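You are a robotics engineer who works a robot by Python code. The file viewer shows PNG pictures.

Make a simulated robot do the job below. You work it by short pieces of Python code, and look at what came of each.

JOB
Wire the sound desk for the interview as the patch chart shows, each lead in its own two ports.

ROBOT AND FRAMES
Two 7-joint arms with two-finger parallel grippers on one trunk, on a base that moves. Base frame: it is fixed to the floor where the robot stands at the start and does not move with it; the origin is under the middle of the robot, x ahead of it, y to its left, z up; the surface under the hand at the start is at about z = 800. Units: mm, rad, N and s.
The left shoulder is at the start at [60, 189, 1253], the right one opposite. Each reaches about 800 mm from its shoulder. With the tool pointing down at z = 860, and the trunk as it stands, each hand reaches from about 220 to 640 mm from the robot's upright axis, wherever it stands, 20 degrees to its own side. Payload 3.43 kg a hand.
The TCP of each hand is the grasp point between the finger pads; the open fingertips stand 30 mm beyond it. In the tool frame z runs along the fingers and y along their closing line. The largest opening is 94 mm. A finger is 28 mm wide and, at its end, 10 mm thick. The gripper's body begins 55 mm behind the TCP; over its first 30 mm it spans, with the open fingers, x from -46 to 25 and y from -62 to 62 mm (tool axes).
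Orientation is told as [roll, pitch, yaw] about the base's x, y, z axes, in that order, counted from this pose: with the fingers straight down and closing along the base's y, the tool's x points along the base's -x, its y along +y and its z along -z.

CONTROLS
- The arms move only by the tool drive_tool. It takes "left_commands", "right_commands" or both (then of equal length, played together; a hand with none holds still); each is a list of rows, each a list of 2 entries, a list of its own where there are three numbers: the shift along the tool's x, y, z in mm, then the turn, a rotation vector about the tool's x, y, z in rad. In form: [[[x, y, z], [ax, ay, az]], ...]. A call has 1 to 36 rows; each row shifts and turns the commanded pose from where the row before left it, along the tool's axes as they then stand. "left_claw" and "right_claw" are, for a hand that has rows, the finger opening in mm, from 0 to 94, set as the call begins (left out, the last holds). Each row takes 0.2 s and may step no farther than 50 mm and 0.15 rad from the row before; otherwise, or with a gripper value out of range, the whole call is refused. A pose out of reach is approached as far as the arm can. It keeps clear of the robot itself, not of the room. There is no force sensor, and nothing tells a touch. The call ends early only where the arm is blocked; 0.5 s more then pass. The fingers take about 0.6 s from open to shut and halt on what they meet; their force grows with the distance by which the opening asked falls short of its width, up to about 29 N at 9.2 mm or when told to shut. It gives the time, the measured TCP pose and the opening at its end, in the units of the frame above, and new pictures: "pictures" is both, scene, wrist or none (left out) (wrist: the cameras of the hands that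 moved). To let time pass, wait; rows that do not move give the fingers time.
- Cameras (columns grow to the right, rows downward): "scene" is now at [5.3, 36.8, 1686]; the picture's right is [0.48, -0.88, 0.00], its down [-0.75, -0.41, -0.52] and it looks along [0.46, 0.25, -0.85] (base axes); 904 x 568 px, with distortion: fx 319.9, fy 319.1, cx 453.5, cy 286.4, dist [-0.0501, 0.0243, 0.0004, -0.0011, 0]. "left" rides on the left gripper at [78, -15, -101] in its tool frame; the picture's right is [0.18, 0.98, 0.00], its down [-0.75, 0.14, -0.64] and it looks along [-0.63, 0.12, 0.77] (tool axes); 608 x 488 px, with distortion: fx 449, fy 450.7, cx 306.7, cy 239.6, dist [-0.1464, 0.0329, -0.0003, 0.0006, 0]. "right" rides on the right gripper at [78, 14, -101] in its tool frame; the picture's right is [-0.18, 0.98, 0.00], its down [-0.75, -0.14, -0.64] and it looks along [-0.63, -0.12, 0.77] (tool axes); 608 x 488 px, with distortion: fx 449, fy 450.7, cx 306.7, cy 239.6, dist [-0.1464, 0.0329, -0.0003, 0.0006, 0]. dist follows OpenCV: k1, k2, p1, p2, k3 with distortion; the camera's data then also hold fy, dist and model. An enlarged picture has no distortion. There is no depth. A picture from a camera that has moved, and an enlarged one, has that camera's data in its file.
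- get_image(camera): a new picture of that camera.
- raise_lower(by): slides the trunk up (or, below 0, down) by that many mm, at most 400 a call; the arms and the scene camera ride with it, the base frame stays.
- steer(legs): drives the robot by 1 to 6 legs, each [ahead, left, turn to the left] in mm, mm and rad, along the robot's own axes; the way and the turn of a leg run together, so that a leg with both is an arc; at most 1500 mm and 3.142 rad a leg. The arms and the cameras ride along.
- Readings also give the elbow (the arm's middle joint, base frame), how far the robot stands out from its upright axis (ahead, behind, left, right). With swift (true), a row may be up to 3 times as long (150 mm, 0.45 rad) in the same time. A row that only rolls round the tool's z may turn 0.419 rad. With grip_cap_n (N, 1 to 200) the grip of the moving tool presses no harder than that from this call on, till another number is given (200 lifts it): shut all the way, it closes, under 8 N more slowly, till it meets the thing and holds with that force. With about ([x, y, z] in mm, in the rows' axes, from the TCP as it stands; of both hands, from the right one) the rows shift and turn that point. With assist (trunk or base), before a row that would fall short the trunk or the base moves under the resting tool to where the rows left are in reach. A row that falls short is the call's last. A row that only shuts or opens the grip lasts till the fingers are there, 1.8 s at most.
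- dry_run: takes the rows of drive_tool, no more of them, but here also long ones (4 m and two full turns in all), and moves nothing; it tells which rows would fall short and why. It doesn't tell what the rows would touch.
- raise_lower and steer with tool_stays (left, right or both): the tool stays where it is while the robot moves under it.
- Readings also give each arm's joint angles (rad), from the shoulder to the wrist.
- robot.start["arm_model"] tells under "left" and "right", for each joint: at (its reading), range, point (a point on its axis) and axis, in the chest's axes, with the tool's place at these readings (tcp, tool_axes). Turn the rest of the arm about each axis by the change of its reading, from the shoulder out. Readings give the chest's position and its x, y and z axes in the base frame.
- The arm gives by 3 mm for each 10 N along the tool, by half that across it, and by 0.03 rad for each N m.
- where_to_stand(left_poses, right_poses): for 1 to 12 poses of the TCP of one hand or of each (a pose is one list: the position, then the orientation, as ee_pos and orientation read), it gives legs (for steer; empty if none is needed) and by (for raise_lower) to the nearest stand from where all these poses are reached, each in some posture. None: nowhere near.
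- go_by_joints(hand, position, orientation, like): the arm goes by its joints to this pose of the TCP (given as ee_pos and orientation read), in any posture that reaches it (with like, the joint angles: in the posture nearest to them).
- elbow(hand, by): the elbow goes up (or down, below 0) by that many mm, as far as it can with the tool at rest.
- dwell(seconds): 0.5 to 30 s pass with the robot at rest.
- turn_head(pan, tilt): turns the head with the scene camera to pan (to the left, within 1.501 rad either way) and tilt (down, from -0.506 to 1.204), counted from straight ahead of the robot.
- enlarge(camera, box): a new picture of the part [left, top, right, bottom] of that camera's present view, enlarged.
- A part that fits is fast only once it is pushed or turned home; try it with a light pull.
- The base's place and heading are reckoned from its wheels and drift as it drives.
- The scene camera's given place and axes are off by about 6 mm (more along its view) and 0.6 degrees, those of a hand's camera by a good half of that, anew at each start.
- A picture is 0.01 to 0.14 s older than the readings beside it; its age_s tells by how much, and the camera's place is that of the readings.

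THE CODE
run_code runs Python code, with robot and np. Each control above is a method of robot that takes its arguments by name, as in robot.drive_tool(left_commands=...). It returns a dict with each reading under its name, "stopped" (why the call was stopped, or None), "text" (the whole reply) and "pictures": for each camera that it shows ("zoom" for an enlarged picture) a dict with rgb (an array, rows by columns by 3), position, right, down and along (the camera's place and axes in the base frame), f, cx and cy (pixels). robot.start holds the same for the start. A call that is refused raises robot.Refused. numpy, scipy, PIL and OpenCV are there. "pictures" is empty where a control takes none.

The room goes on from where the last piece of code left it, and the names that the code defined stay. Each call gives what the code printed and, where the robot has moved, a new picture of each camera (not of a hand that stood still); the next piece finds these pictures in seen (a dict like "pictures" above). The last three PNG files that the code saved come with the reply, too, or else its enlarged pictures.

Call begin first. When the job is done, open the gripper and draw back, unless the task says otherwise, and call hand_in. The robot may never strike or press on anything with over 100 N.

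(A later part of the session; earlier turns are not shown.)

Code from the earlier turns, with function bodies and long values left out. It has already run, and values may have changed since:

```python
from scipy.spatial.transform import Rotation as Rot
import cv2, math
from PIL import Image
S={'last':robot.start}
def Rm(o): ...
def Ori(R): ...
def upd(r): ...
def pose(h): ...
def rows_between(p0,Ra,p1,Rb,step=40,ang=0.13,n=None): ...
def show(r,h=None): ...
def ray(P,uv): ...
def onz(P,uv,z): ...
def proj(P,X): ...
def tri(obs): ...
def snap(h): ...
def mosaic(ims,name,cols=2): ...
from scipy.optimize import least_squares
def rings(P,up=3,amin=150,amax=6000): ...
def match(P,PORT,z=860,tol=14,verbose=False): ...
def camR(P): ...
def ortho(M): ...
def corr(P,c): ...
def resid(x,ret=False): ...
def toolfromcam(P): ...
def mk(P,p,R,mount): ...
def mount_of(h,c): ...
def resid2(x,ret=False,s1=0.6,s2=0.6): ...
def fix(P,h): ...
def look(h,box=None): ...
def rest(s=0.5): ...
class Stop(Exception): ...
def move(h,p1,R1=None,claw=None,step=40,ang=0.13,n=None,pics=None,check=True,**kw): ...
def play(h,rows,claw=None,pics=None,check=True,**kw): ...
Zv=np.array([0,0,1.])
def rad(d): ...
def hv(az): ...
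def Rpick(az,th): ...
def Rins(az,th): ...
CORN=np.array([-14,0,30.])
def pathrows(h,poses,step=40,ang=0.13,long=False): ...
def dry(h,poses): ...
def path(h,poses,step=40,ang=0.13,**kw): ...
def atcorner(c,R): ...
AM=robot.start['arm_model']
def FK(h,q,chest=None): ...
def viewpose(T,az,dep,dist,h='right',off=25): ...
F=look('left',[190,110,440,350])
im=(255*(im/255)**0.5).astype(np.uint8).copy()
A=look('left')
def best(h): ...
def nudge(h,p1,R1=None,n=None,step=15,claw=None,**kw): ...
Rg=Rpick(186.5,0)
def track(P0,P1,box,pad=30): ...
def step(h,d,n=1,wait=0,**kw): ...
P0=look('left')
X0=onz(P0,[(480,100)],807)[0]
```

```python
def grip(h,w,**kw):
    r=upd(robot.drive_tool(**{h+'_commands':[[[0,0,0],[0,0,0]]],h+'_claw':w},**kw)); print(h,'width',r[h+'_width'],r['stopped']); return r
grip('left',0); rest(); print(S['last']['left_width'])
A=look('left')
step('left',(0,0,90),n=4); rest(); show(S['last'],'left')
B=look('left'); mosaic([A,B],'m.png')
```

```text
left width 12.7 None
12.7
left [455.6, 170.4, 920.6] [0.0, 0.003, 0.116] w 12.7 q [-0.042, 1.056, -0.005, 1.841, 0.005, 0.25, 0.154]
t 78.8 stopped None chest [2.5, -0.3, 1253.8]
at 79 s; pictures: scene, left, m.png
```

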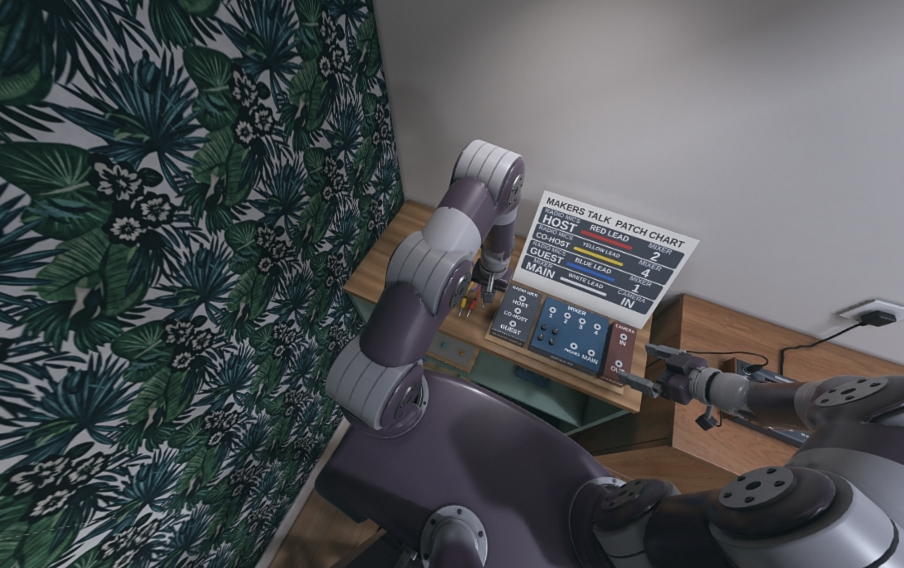

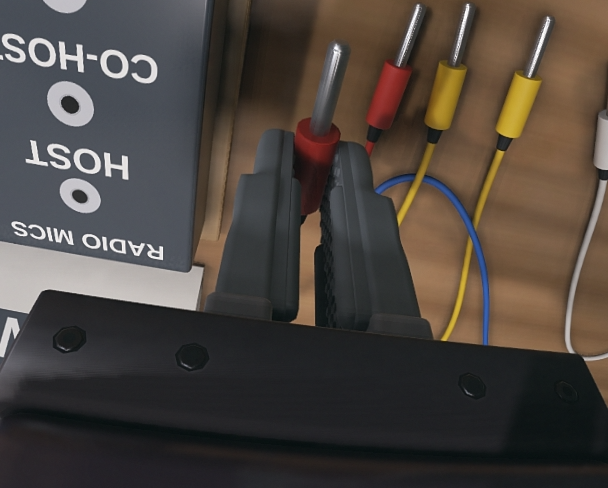

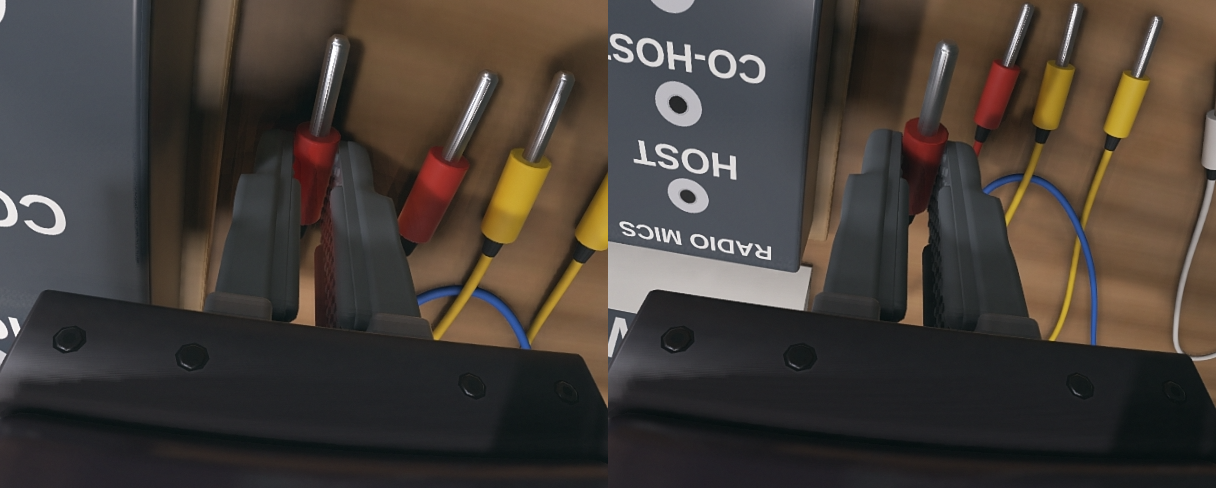

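```python
def zoomat(h,X,half=40):
    P=look(h); u=proj(P,X)[0]; W,H=(608,488) if h!='scene' else (904,568)
    hw=half*W/H
    l=np.clip(u[0]-hw,0,W-2*hw); t=np.clip(u[1]-half,0,H-2*half)
    return look(h,[l,t,l+2*hw,t+2*half])
def up(P,name,gam=0.8):
    im=P['rgb'] if isinstance(P,dict) else P
    Image.fromarray((255*(im/255.)**gam).astype(np.uint8)).save(name)
p,R=best('left')
A=zoomat('right',p+R@[10,0,22],42); up(A,'a.png')
rest(3)
B=zoomat('right',p+R@[10,0,22],42); up(B,'b.png')
```

```text
at 82 s; pictures: scene, a.png, b.png
```

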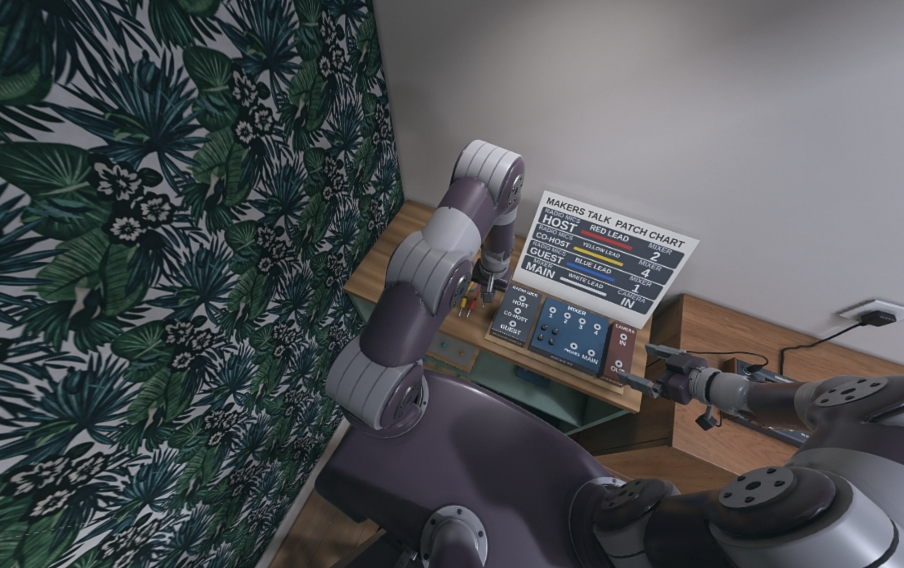

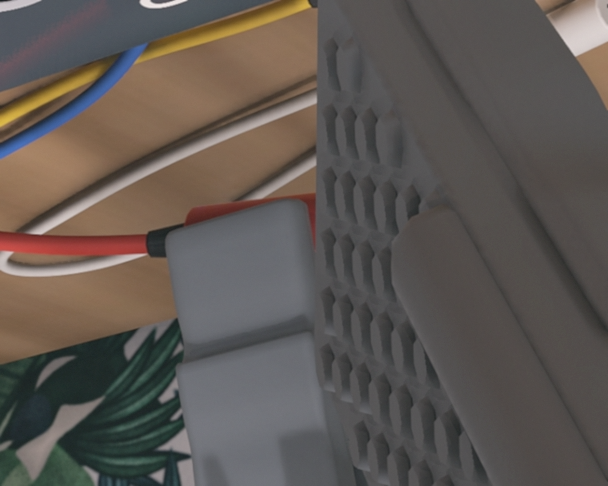

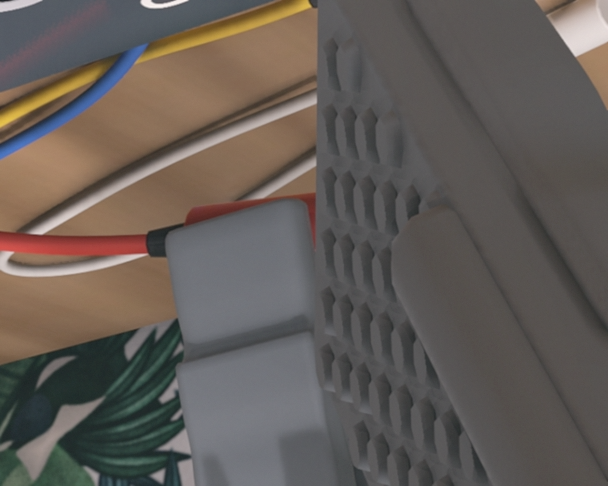

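```python
L0=look('left')
move('left',(480,80,925),Rpick(186.5,0),step=25); rest()
p,R=best('left')
A=zoomat('right',p+R@[10,0,22],42); up(A,'a.png')
L1=look('left'); print(track(L0,L1,(318,38,352,70),pad=15))
```

```text
[0.292 0.693]
at 84 s; pictures: scene, left, a.png
```

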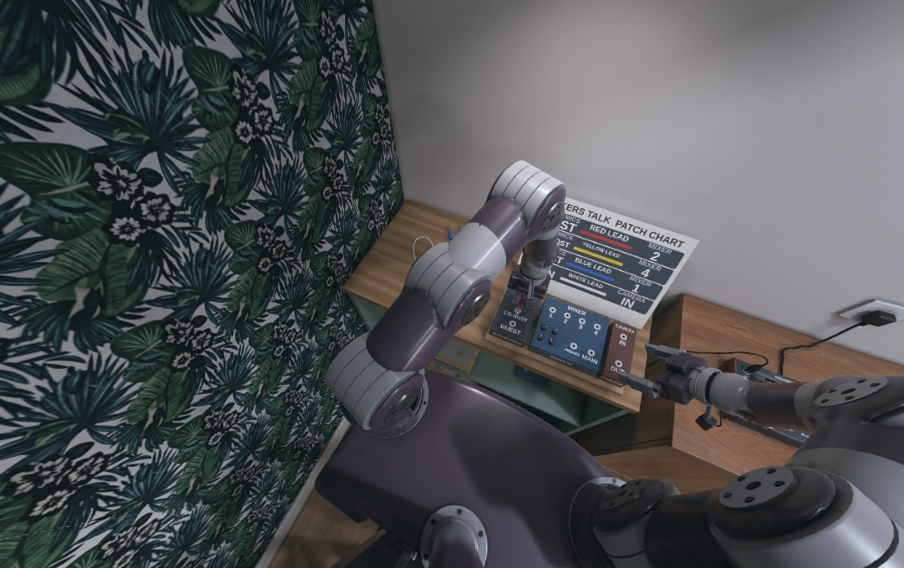

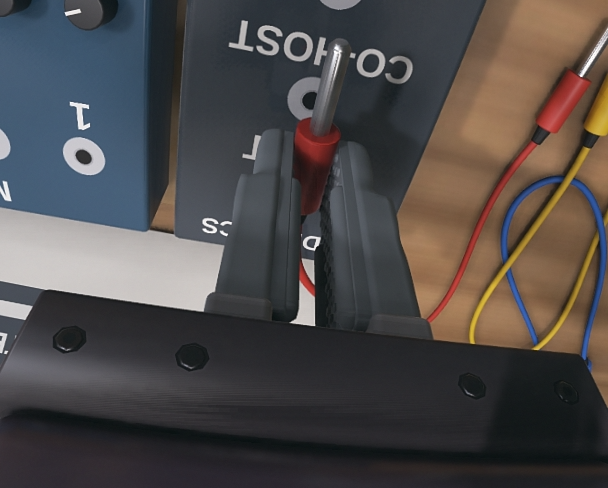

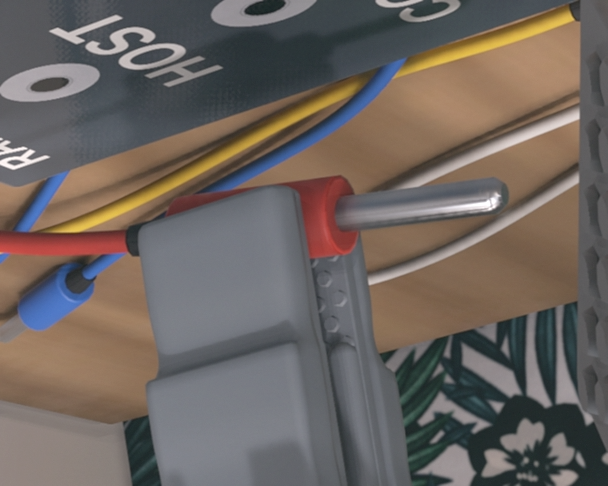

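```python
def inhand(P,uv,h='left',y=0.5,pr=None):
    p,R=best(h) if pr is None else pr
    v=ray(P,uv); o=R.T@(P['position']-p); v=v@R
    return o+v*((y-o[1])/v[:,1])[:,None]
q=inhand(A,[(509,195),(342,213),(134,241)]); print(q, np.degrees(np.arctan2(q[0,2]-q[1,2],q[0,0]-q[1,0])),np.linalg.norm(q[0]-q[1]))
pr=best('left')
for a,b in [((509,195),(340,39)),((342,213),(320,128))]:
    X,e=tri([(A,a),(L1,b)]); print(pr[1].T@(X-pr[0]),e)
print('finger corners',inhand(A,[(138,228),(299,183)],y=-14))
```

```text
[[ 48.264   0.5    20.523]
 [ 18.417   0.5    26.136]
 [-22.748   0.5    32.815]] -10.651157555209997 30.370770225499758
[47.801  0.181 20.352] [0.5, 0.5]
[18.1    0.971 26.186] [0.2, 0.2]
finger corners [[-13.98  -14.     30.304]
 [ 17.721 -14.     29.149]]
at 84 s; pictures: none, as the robot has not moved
```

```python
def plugmeas(name=None):
    p,R=best('left'); A=zoomat('right',p+R@[10,0,22],42); return A
ims=[]
c=best('left')[0]+best('left')[1]@[15,0,26]
for th in (-8,-16,-24):
    R=Rpick(186.5,th); move('left',c+[0,0,-th*0.3]-R@[15,0,26],R); rest()
    ims.append(plugmeas()); L2=look('left'); print(th,S['last']['left_width'],S['last']['left_joint angles'],track(L1,L2,(318,38,352,70),pad=25)); 
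ims.append(look('right'))
mosaic(ims,'m.png')
```

```text
-8 12.6 [-0.283, 1.021, 0.028, 1.801, -0.354, 0.166, 0.738] [-0.276  0.988]
-16 12.6 [-0.318, 0.644, 0.707, 1.485, -1.166, 0.129, 1.58] [-0.982  2.997]
-24 12.6 [-0.344, 0.302, 1.333, 1.096, -1.421, 0.176, 1.845] [-2.946 11.343]
at 88 s; pictures: scene, left, m.png
```

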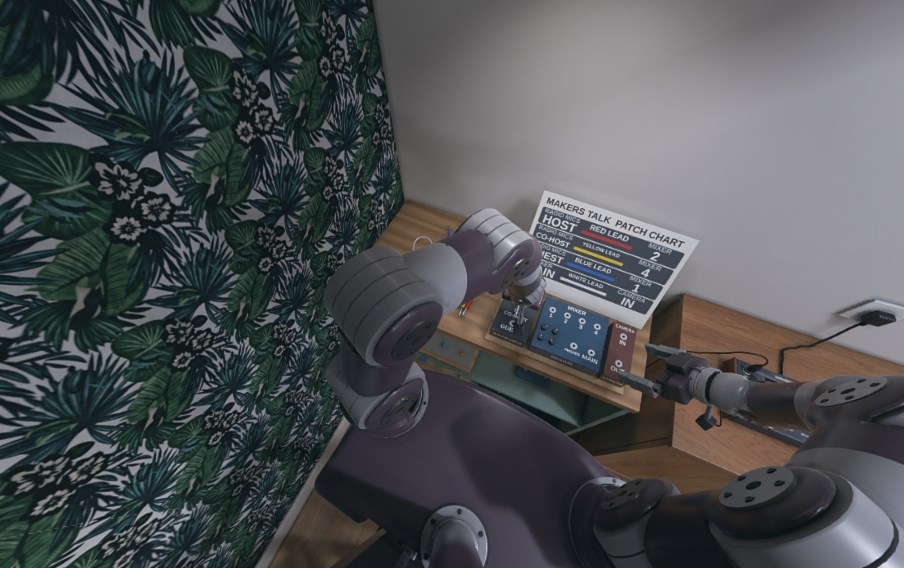

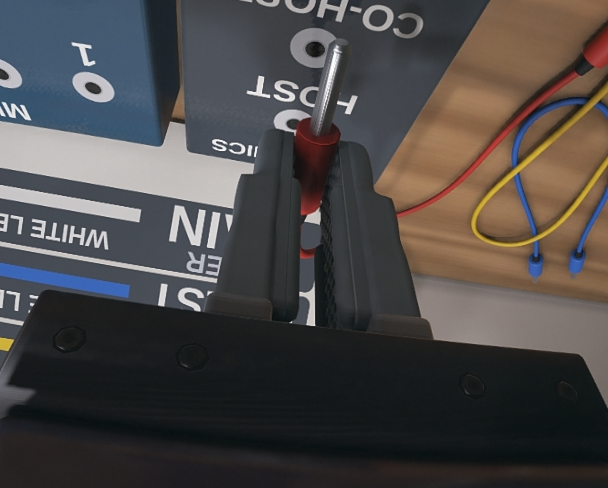

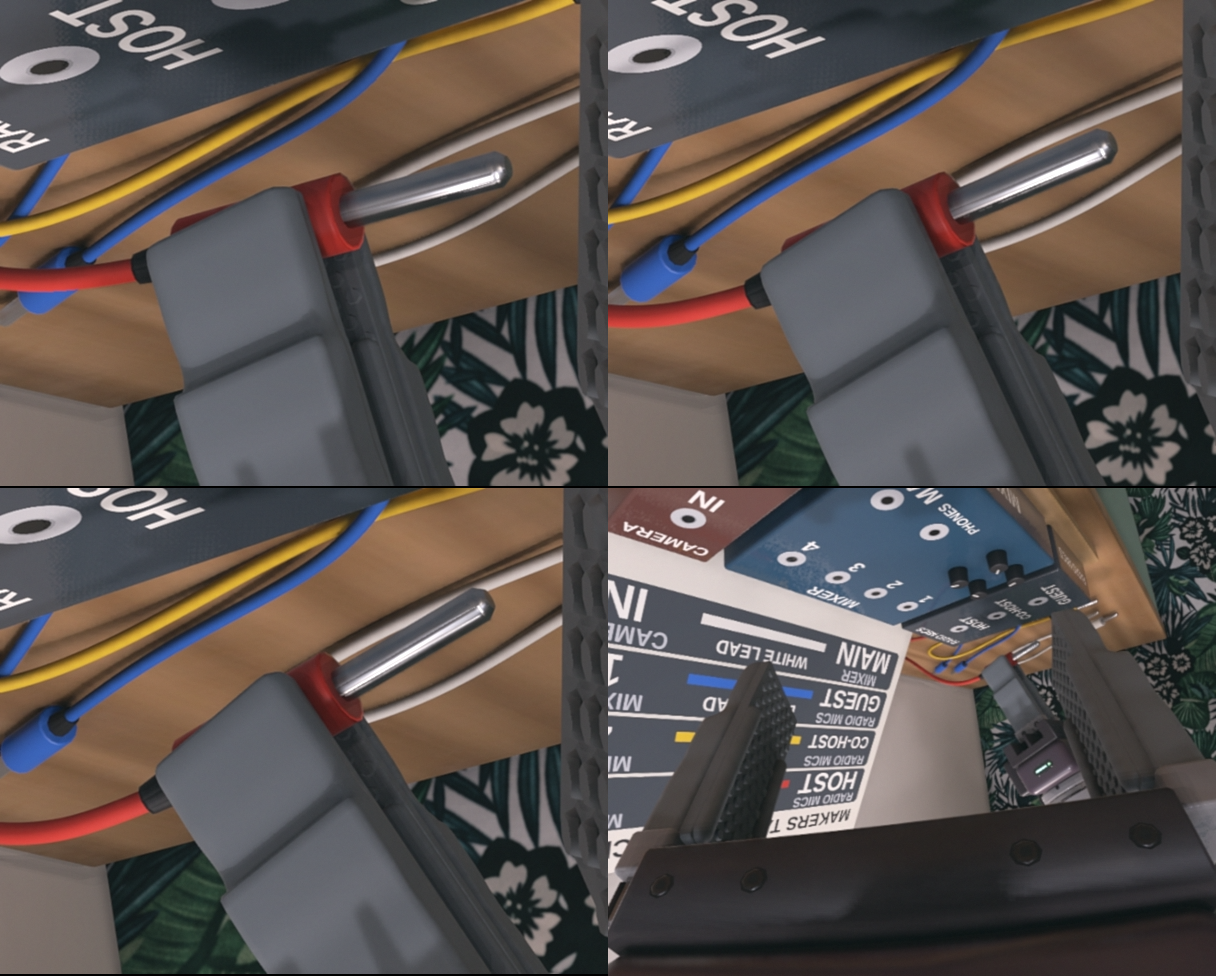

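```python
q=inhand(ims[2],[(490,595-486),(338,690-486),(146,797-486)]); print(q, np.degrees(np.arctan2(q[0,2]-q[1,2],q[0,0]-q[1,0])),np.linalg.norm(q[0]-q[1]))
up(look('left',[250,20,400,140]),'a.png')
```

```text
[[ 49.99    0.5    19.507]
 [ 19.652   0.5    23.926]
 [-20.819   0.5    32.024]] -8.286719932475577 30.658146079236314
at 88 s; pictures: a.png
```

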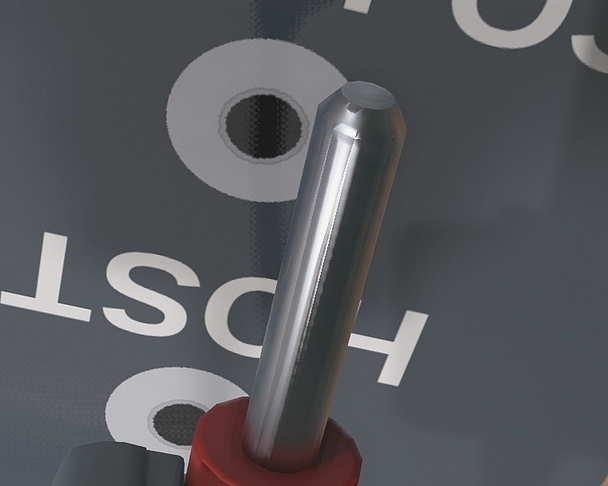

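```python
F_t=np.array([18.5,0.5,25.5])
def atpt(X,R,pt): return (np.array(X,float)-R@np.array(pt,float),R)
az=297
Fw=np.array([454,81,860.4+7])
seq=[atpt((465,80,905),Rpick(186.5,0),F_t),atpt((455,85,905),Rpick(240,0),F_t),atpt(Fw+[0,0,35],Rpick(az,0),F_t),atpt(Fw+[0,0,10],Rpick(az,-9),F_t)]
path('left',seq,step=20,ang=0.1); rest(); show(S['last'],'left')
A=plugmeas(); up(A,'a.png')
```

```text
left [444.3, 93.4, 906.1] [-0.002, -0.158, 2.037] w 12.7 q [-0.3, 1.161, -0.065, 1.744, -0.279, 0.424, 2.599]
t 94.7 stopped None chest [2.6, -1.7, 1251.7]
at 95 s; pictures: scene, left, a.png
```

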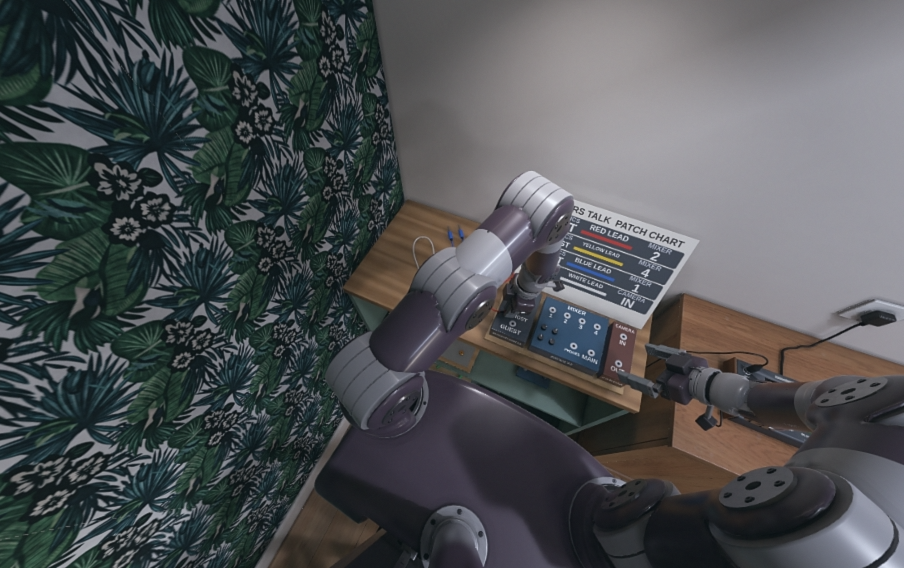

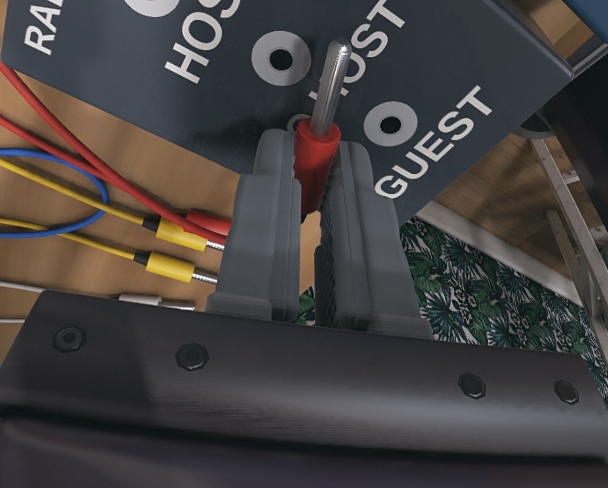

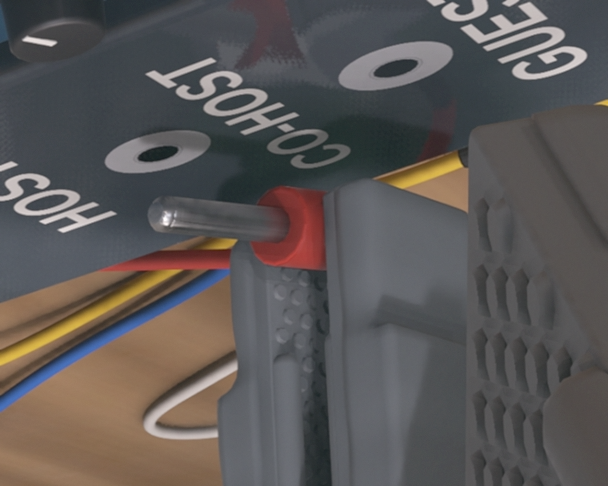

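```python
p,R=best('left'); F=p+R@F_t; print(F)
step('left',(0,0,868.2-F[2]),n=2,wait=0.5)
p,R=best('left'); print(p+R@F_t)
A=plugmeas()
grip('left',18); rest()
B=plugmeas(); mosaic([A,B],'m.png')
```

```text
[451.464  80.69  878.171]
[452.906  80.138 868.019]
left width 17.9 None
at 97 s; pictures: scene, left, m.png
```

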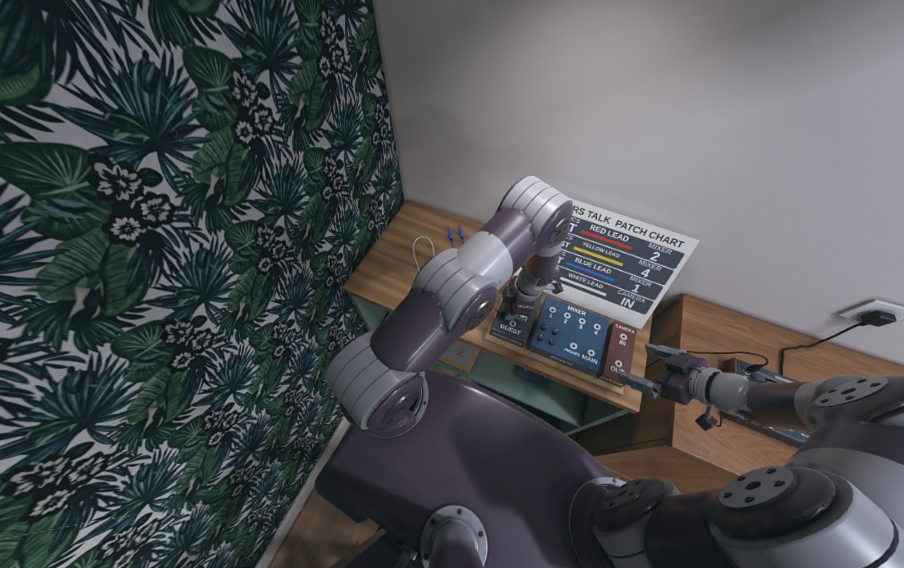

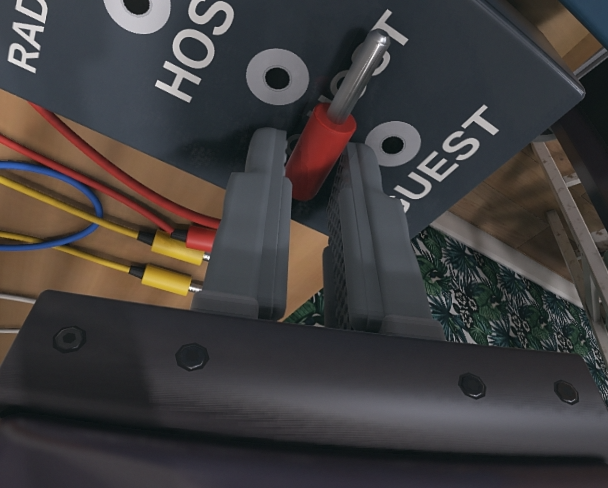

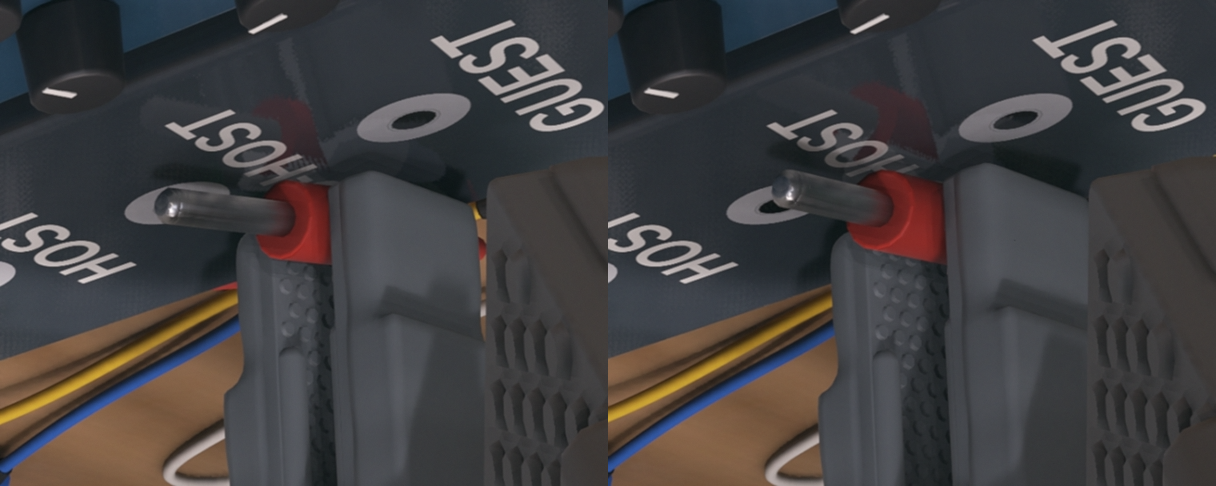

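```python
L=look('left')
for a,b in [((783-608,187),(381,36)),((874-608,205),(340,116))]: print(tri([(B,a),(L,b)]))
q=onz(L,[(381,36),(340,116),(300,187)],867.4); print(q, np.degrees(np.arctan2(*(q[0]-q[2])[[1,0]])))
Fp=q[1].copy()
for az in (297,288,282):
    c=Fp-hv(az)*23; c[2]=861.5
    print(az,dry('left',[atcorner(c,Rpick(az,t)) for t in (0,15,30,40,48)]))
```

```text
(array([457.8,  47.2, 869.5]), [0.2, 0.2])
(array([449.7,  73.4, 867.9]), [0.2, 0.2])
[[457.155  47.647 867.4  ]
 [449.239  73.832 867.4  ]
 [441.181 104.906 867.4  ]] -74.41196757892621
297 every row is in reach
288 every row is in reach
282 every row is in reach
at 97 s; pictures: scene
```

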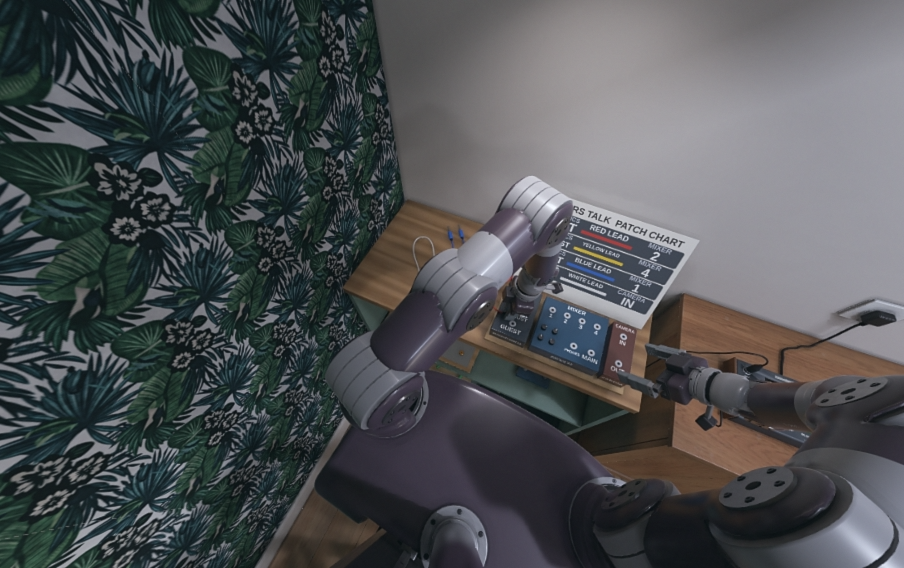

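```python
az=288; Fp=np.array([449.5,73.6,867.4]); c=Fp-hv(286)*22; c[2]=862
path('left',[atcorner(c-hv(az)*3+[0,0,0.5],Rpick(az,0)),atcorner(c-hv(az)*2,Rpick(az,12)),atcorner(c,Rpick(az,25))],step=10,ang=0.06); rest()
p,R=best('left'); print(p+R@CORN,c); show(S['last'],'left')
A=zoomat('right',Fp,42); up(A,'a.png')
```

```text
[443.89   95.322 863.238] [443.436  94.748 862.   ]
left [443.9, 94.5, 896.7] [0.006, 0.437, 1.896] w 17.9 q [-0.03, 0.838, 0.627, 1.522, 1.571, 0.41, 0.384]
t 100.6 stopped None chest [1.8, -1.8, 1255.4]
at 101 s; pictures: scene, left, a.png
```

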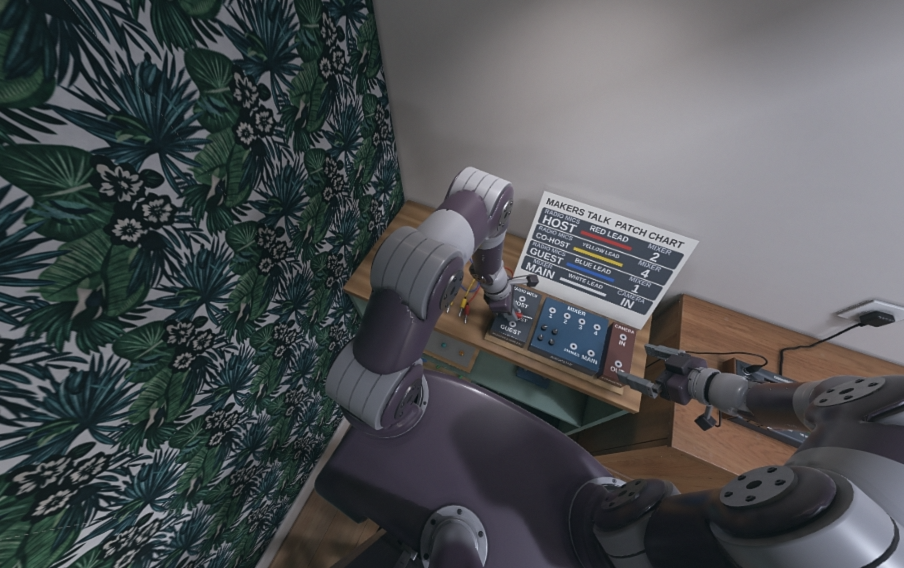

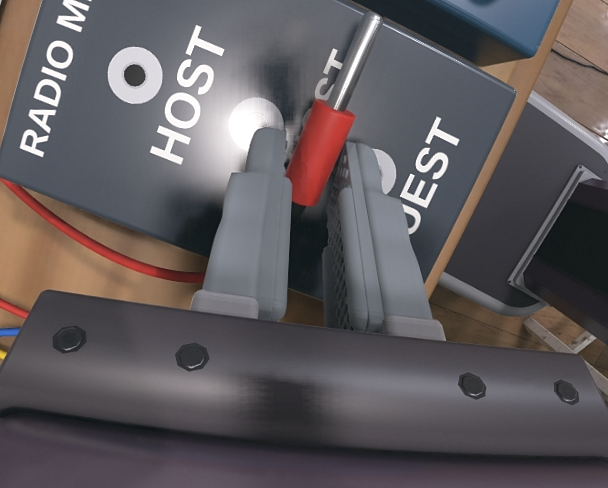

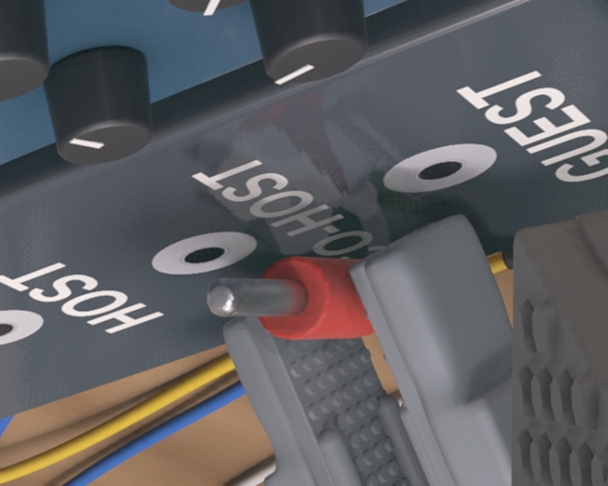

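```python
L=look('left')
for a,b in [((220,298),(373,14)),((292,297),(335,106))]: print(tri([(A,a),(L,b)]))
q=onz(L,[(373,14),(335,106),(302,199)],867.4); print(q, np.degrees(np.arctan2(*(q[0]-q[2])[[1,0]])))
```

```text
(array([453.9,  33.1, 885.7]), [0.8, 0.8])
(array([450. ,  61.2, 879.1]), [0.8, 0.8])
[[452.809  27.483 867.4  ]
 [449.332  59.942 867.4  ]
 [444.117  93.229 867.4  ]] -82.46858611517854
at 101 s; pictures: none, as the robot has not moved
```

```python
path('left',[atcorner(c+[0,0,-1.0]+hv(az)*2,Rpick(az,2))],step=10,ang=0.06); rest()
L=look('left'); A=zoomat('right',Fp,42); up(A,'a.png'); print(best('left')[0])
```

```text
[447.754  80.367 891.035]
at 103 s; pictures: scene, left, a.png
```

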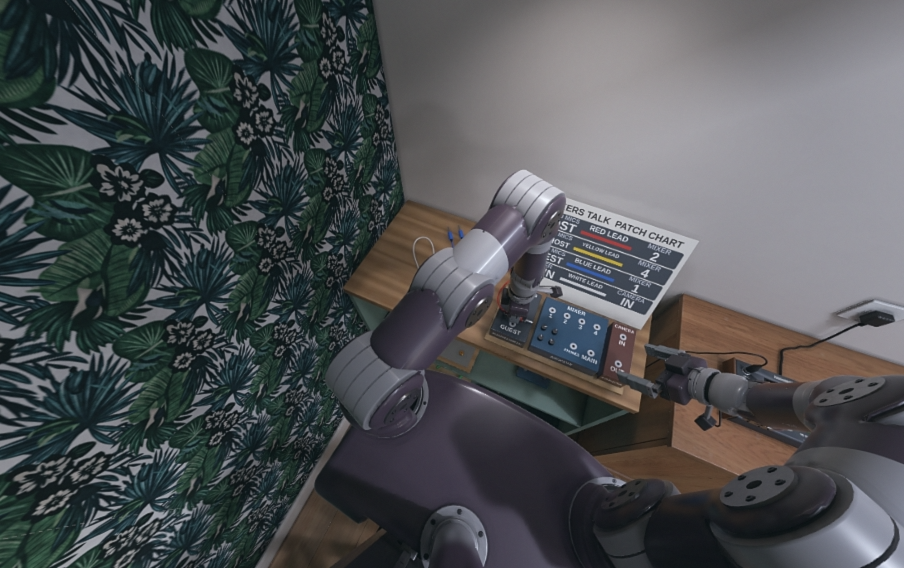

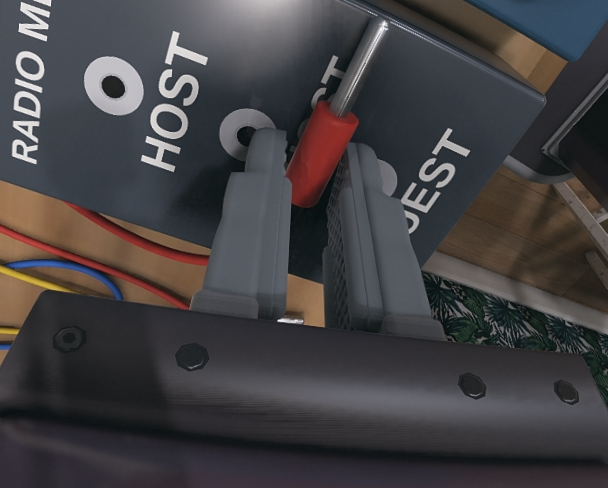

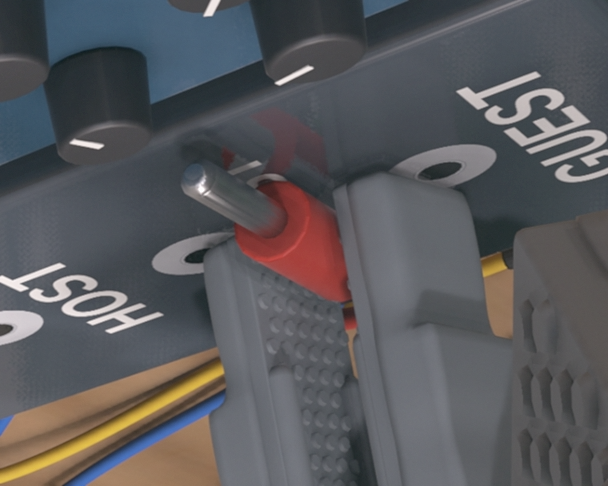

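```python
grip('left',0); rest(1.0)
L0=look('left')
step('left',(0,0,40),n=8,wait=0.5)
L1=look('left')
p,R=best('left')
path('left',[((450,110,950),Rpick(240,0)),((450,150,970),Rpick(180,0))],step=15,ang=0.08); rest(); show(S['last'],'left')
L2=look('left'); mosaic([L0,L1,L2],'m.png',3)
```

```text
left width 13.0 None
left [448.0, 149.9, 968.7] [0.007, -0.006, -0.002] w 13.0 q [-0.103, 0.962, -0.099, 1.976, -0.024, 0.297, 0.126]
t 113.3 stopped None chest [1.7, -1.9, 1255.4]
at 113 s; pictures: scene, left, m.png
```

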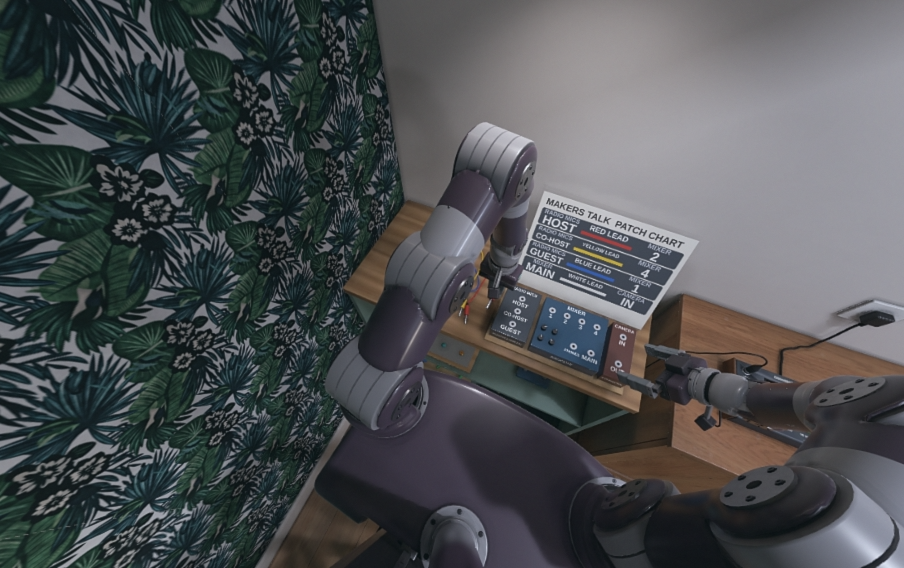

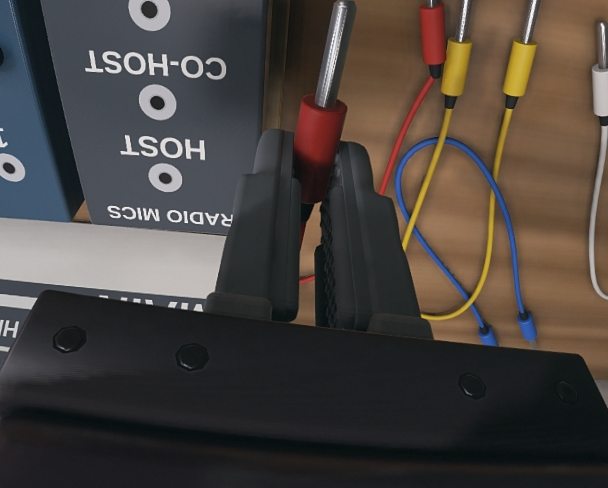

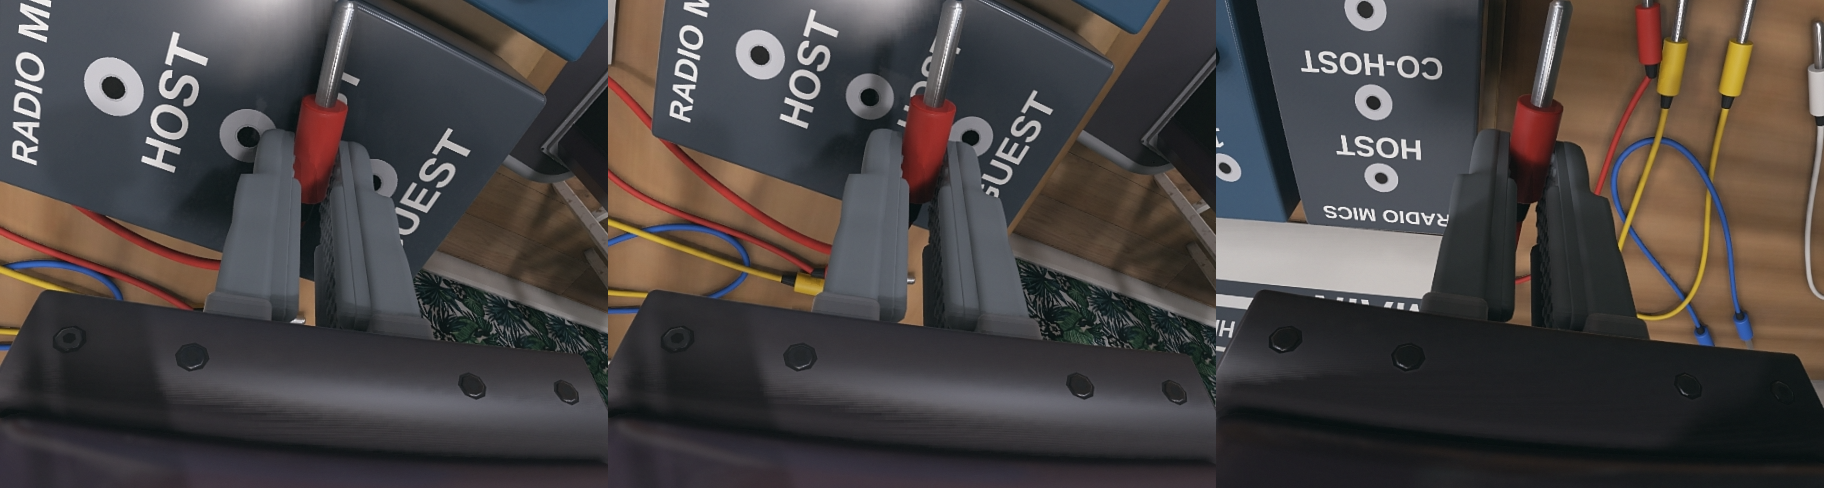

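```python
def IK(h,p,R,q0,w=0.02,chest=None):
    lo,hi=np.array(AM[h]['range']).T
    def f(q):
        a,B,_=FK(h,q,chest); return np.r_[(a-p)/10,Rot.from_matrix(B@R.T).as_rotvec()*30,w*(q-q0)]
    s=least_squares(f,np.clip(q0,lo+1e-3,hi-1e-3),bounds=(lo,hi)); return s.x,float(np.linalg.norm(s.fun[:6]))
def adir(az,dep): return -hv(az)*math.cos(rad(dep))-Zv*math.sin(rad(dep))   # pin toward robot and down
def Rvise(a,z): 
    z=z-a*(a@z); z/=np.linalg.norm(z); return np.stack([a,np.cross(z,a),z],1)
H=np.array([440,100,1020.]); HAZ=-13; HDEP=60
a=adir(HAZ,HDEP); Rv=Rvise(a,hv(HAZ+90))
pv=H+a*18-Rv[:,2]*22
for back in (0,60,150,250):
    print(back,IK('right',pv-Rv[:,2]*back,Rv,np.array([0,0.7,0.5,1.6,-1.1,-1.4,0])))
for th in (6,30,55):
    R=Rpick(HAZ+180,th-HDEP); print(th,IK('left',H-R@[25,0,24],R,np.array([-0.2,0.9,0.2,1.9,0,-0.5,0])))
print(dry('right',[(pv-Rv[:,2]*200,Rv)]))
```

```text
0 (array([-0.224,  1.121,  0.546,  1.49 , -1.12 , -1.576,  0.511]), 1.5072219835426895e-05)
60 (array([-0.047,  1.097,  0.582,  1.548, -1.297, -1.592,  0.442]), 1.4153473863877351e-05)
150 (array([ 0.25 ,  1.089,  0.595,  1.582, -1.594, -1.566,  0.4  ]), 1.84089448677831e-05)
250 (array([ 0.574,  1.111,  0.555,  1.54 , -1.917, -1.547,  0.464]), 2.5598313548940248e-05)
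6 (array([-0.216,  0.579,  0.414,  2.349, -0.011, -1.142, -0.001]), 2.1928408853802238e-05)
30 (array([-0.219,  0.542,  0.171,  2.241, -0.017, -0.334,  0.009]), 9.35494960014781e-06)
55 (array([-0.221,  0.703,  0.035,  1.907,  0.005,  0.41 , -0.011]), 2.3100800881187702e-05)
right hand would fall short: row 1 (row 1: joint 6 at its end (1 is at the shoulder); short by 93.0 mm and 0.716 rad; another posture of the arm reaches the last pose; with assist the robot looks for a place from which the rows are in reach)
at 113 s; pictures: scene
```

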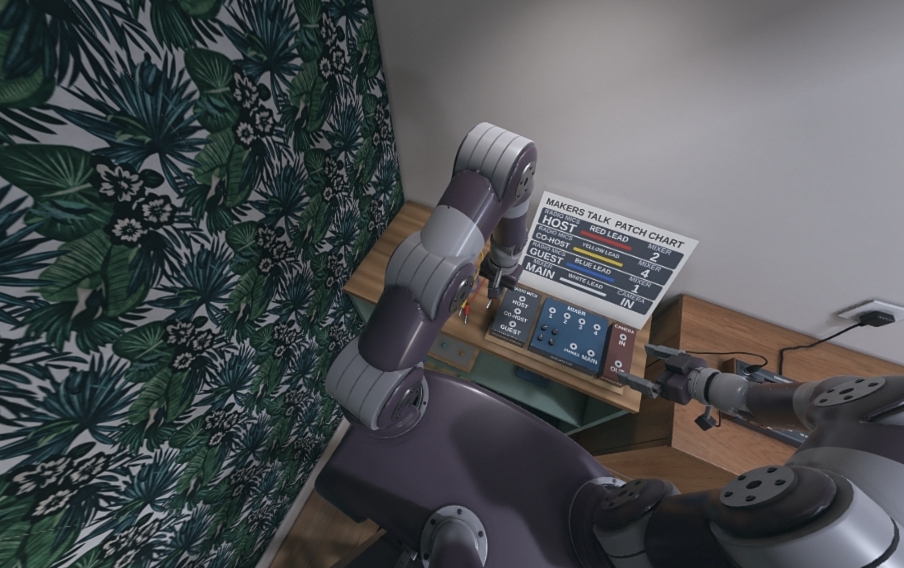

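```python
seqR=[((400,-240,1060),Rins(40,70)),((420,-240,1080),Rins(-8,90)),((480,-248,1080),Rins(-8,35)),((460,-190,1060),Rins(35,20)),(pv-Rv[:,2]*220,Rv)]
print(dry('right',seqR))
path('right',seqR,claw=40); rest(); show(S['last'],'right')
```

```text
every row is in reach
right [375.7, -131.0, 1003.0] [1.565, -1.045, -0.222] w 39.7 q [0.487, 0.853, 1.107, 1.127, -1.829, -1.583, 0.574]
t 121.7 stopped None chest [1.5, -0.6, 1261.3]
at 122 s; pictures: scene, right
```

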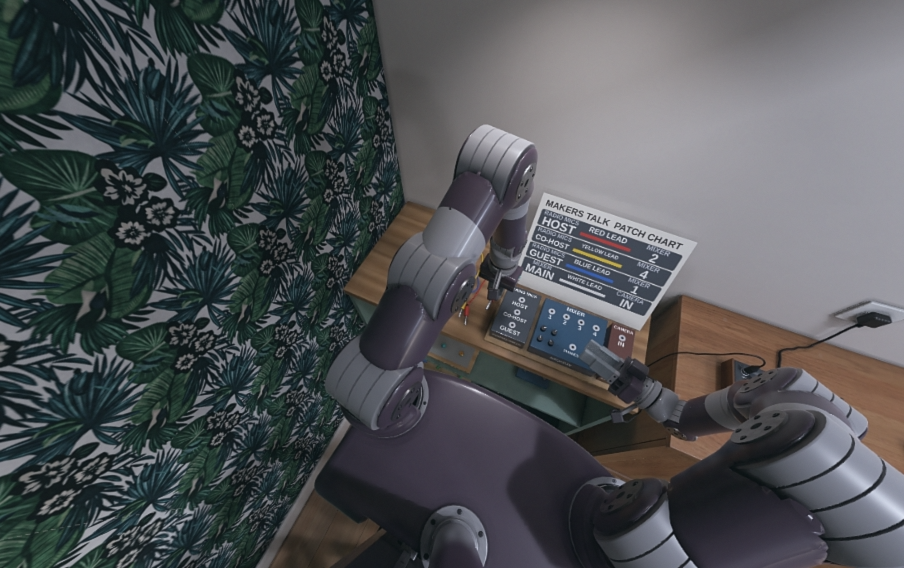

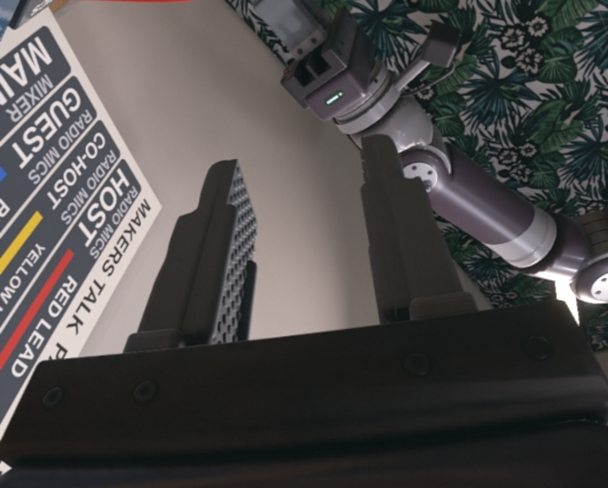

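```python
F_t=np.array([25,0.5,24.])
RL=lambda th: Rpick(HAZ+180,th-HDEP)
path('left',[atpt(H-[0,0,20],RL(60),F_t),atpt(H,RL(6),F_t)],step=15,ang=0.07); rest(); show(S['last'],'left')
pR,RR=best('right'); 
move('right',pv-Rv[:,2]*110,Rv); rest(); show(S['last'],'right')
A=zoomat('right',H,90); up(A,'a.png',0.6)
```

```text
left [436.8, 100.4, 1055.5] [-0.006, -0.941, -0.224] w 13.0 q [-0.229, 0.665, 0.145, 2.524, -0.002, -1.134, 0.003]
t 126.7 stopped None chest [1.5, -1.9, 1238.9]
right [401.5, -26.1, 1004.6] [1.565, -1.045, -0.222] w 39.7 q [0.124, 0.782, 1.121, 1.197, -1.468, -1.564, 0.564]
t 128.4 stopped None chest [1.5, -0.0, 1247.1]
at 128 s; pictures: scene, right, left, a.png
```

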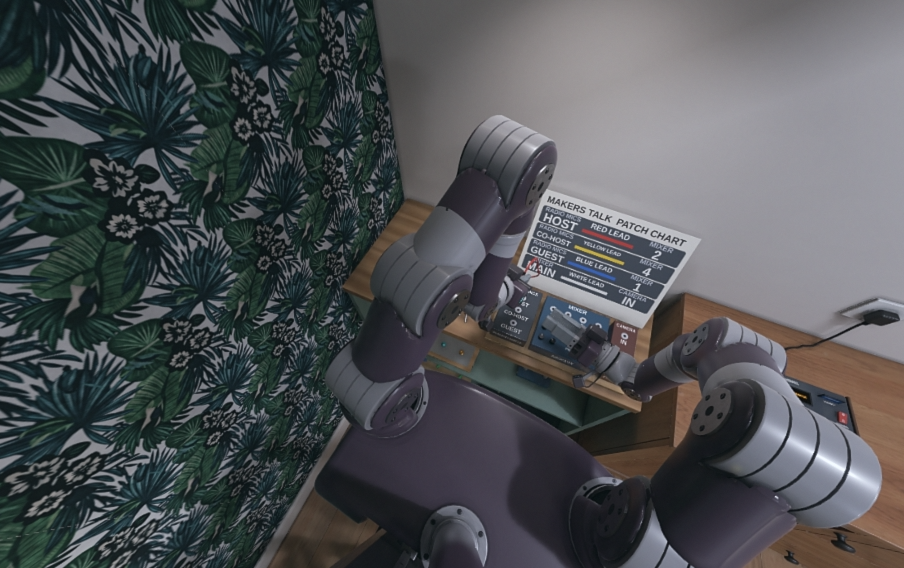

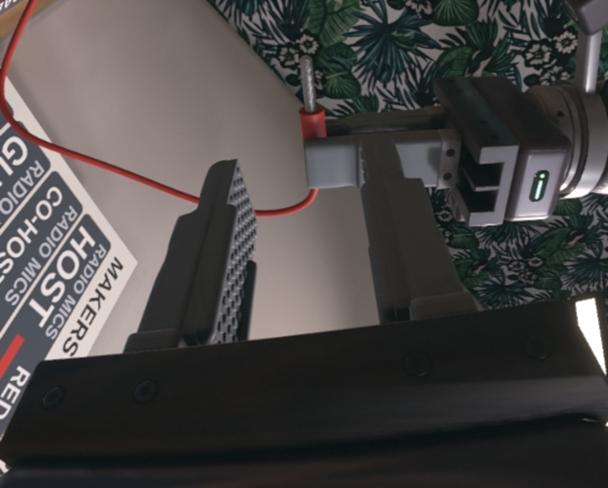

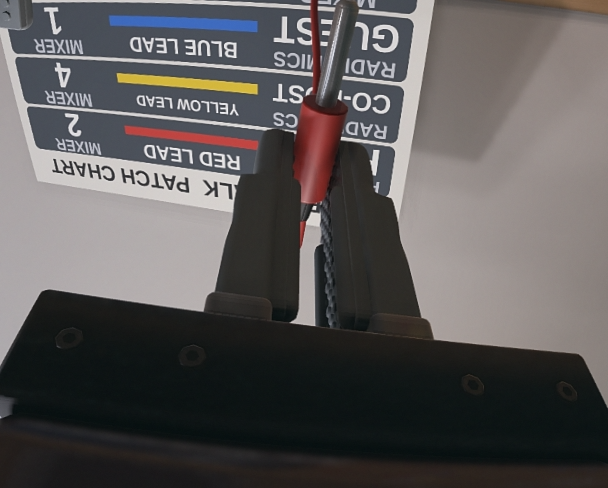

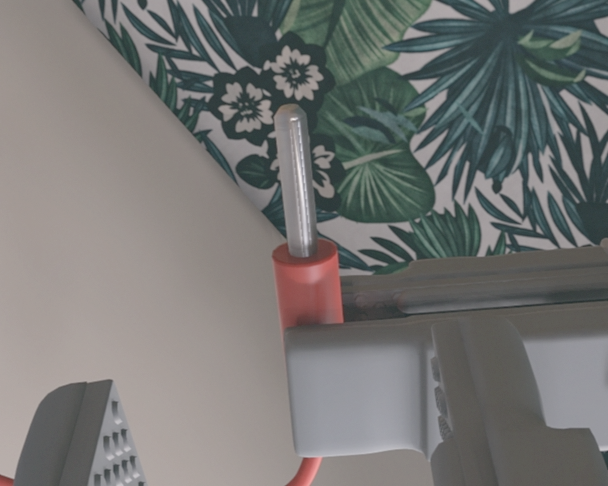

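```python
L=look('left')
T,e1=tri([(A,(289,107)),(L,(346,1))]); F,e2=tri([(A,(304,251)),(L,(324,103))]); print(T,e1,F,e2,np.linalg.norm(T-F))
q=inhand(A,[(289,107),(304,251)]); print(q,np.degrees(np.arctan2(q[0,2]-q[1,2],q[0,0]-q[1,0])))
pL,RLc=best('left'); print('F tool',RLc.T@(F-pL),'T tool',RLc.T@(T-pL))
am=RLc@((q[0]-q[1])/np.linalg.norm(q[0]-q[1])); print(am,a)
Rv2=Rvise(am,RLc[:,1]); pv2=F+am*18-Rv2[:,2]*21
print(pv2,dry('right',[(pv2-Rv2[:,2]*40,Rv2),(pv2,Rv2)]))
nudge('right',pv2-Rv2[:,2]*30,Rv2,claw=26); rest()
pR,RR=best('right'); print(RR.T@(F-pR),RR.T@am)
```

```text
[423.5 104.  995.2] [0.1, 0.1] [ 439.9  100.5 1019.4] [0.1, 0.1] 29.442316484950634
[[56.355  0.5   24.935]
 [26.671  0.5   24.145]] 1.5254602422577375
F tool [26.984  0.122 24.186] T tool [56.417 -0.099 24.9  ]
[-0.553  0.126 -0.823] [-0.487  0.112 -0.866]
[ 425.177   82.31  1004.657] every row is in reach
[-17.055  -1.512  52.706] [ 1.     0.006 -0.004]
at 131 s; pictures: scene, right
```

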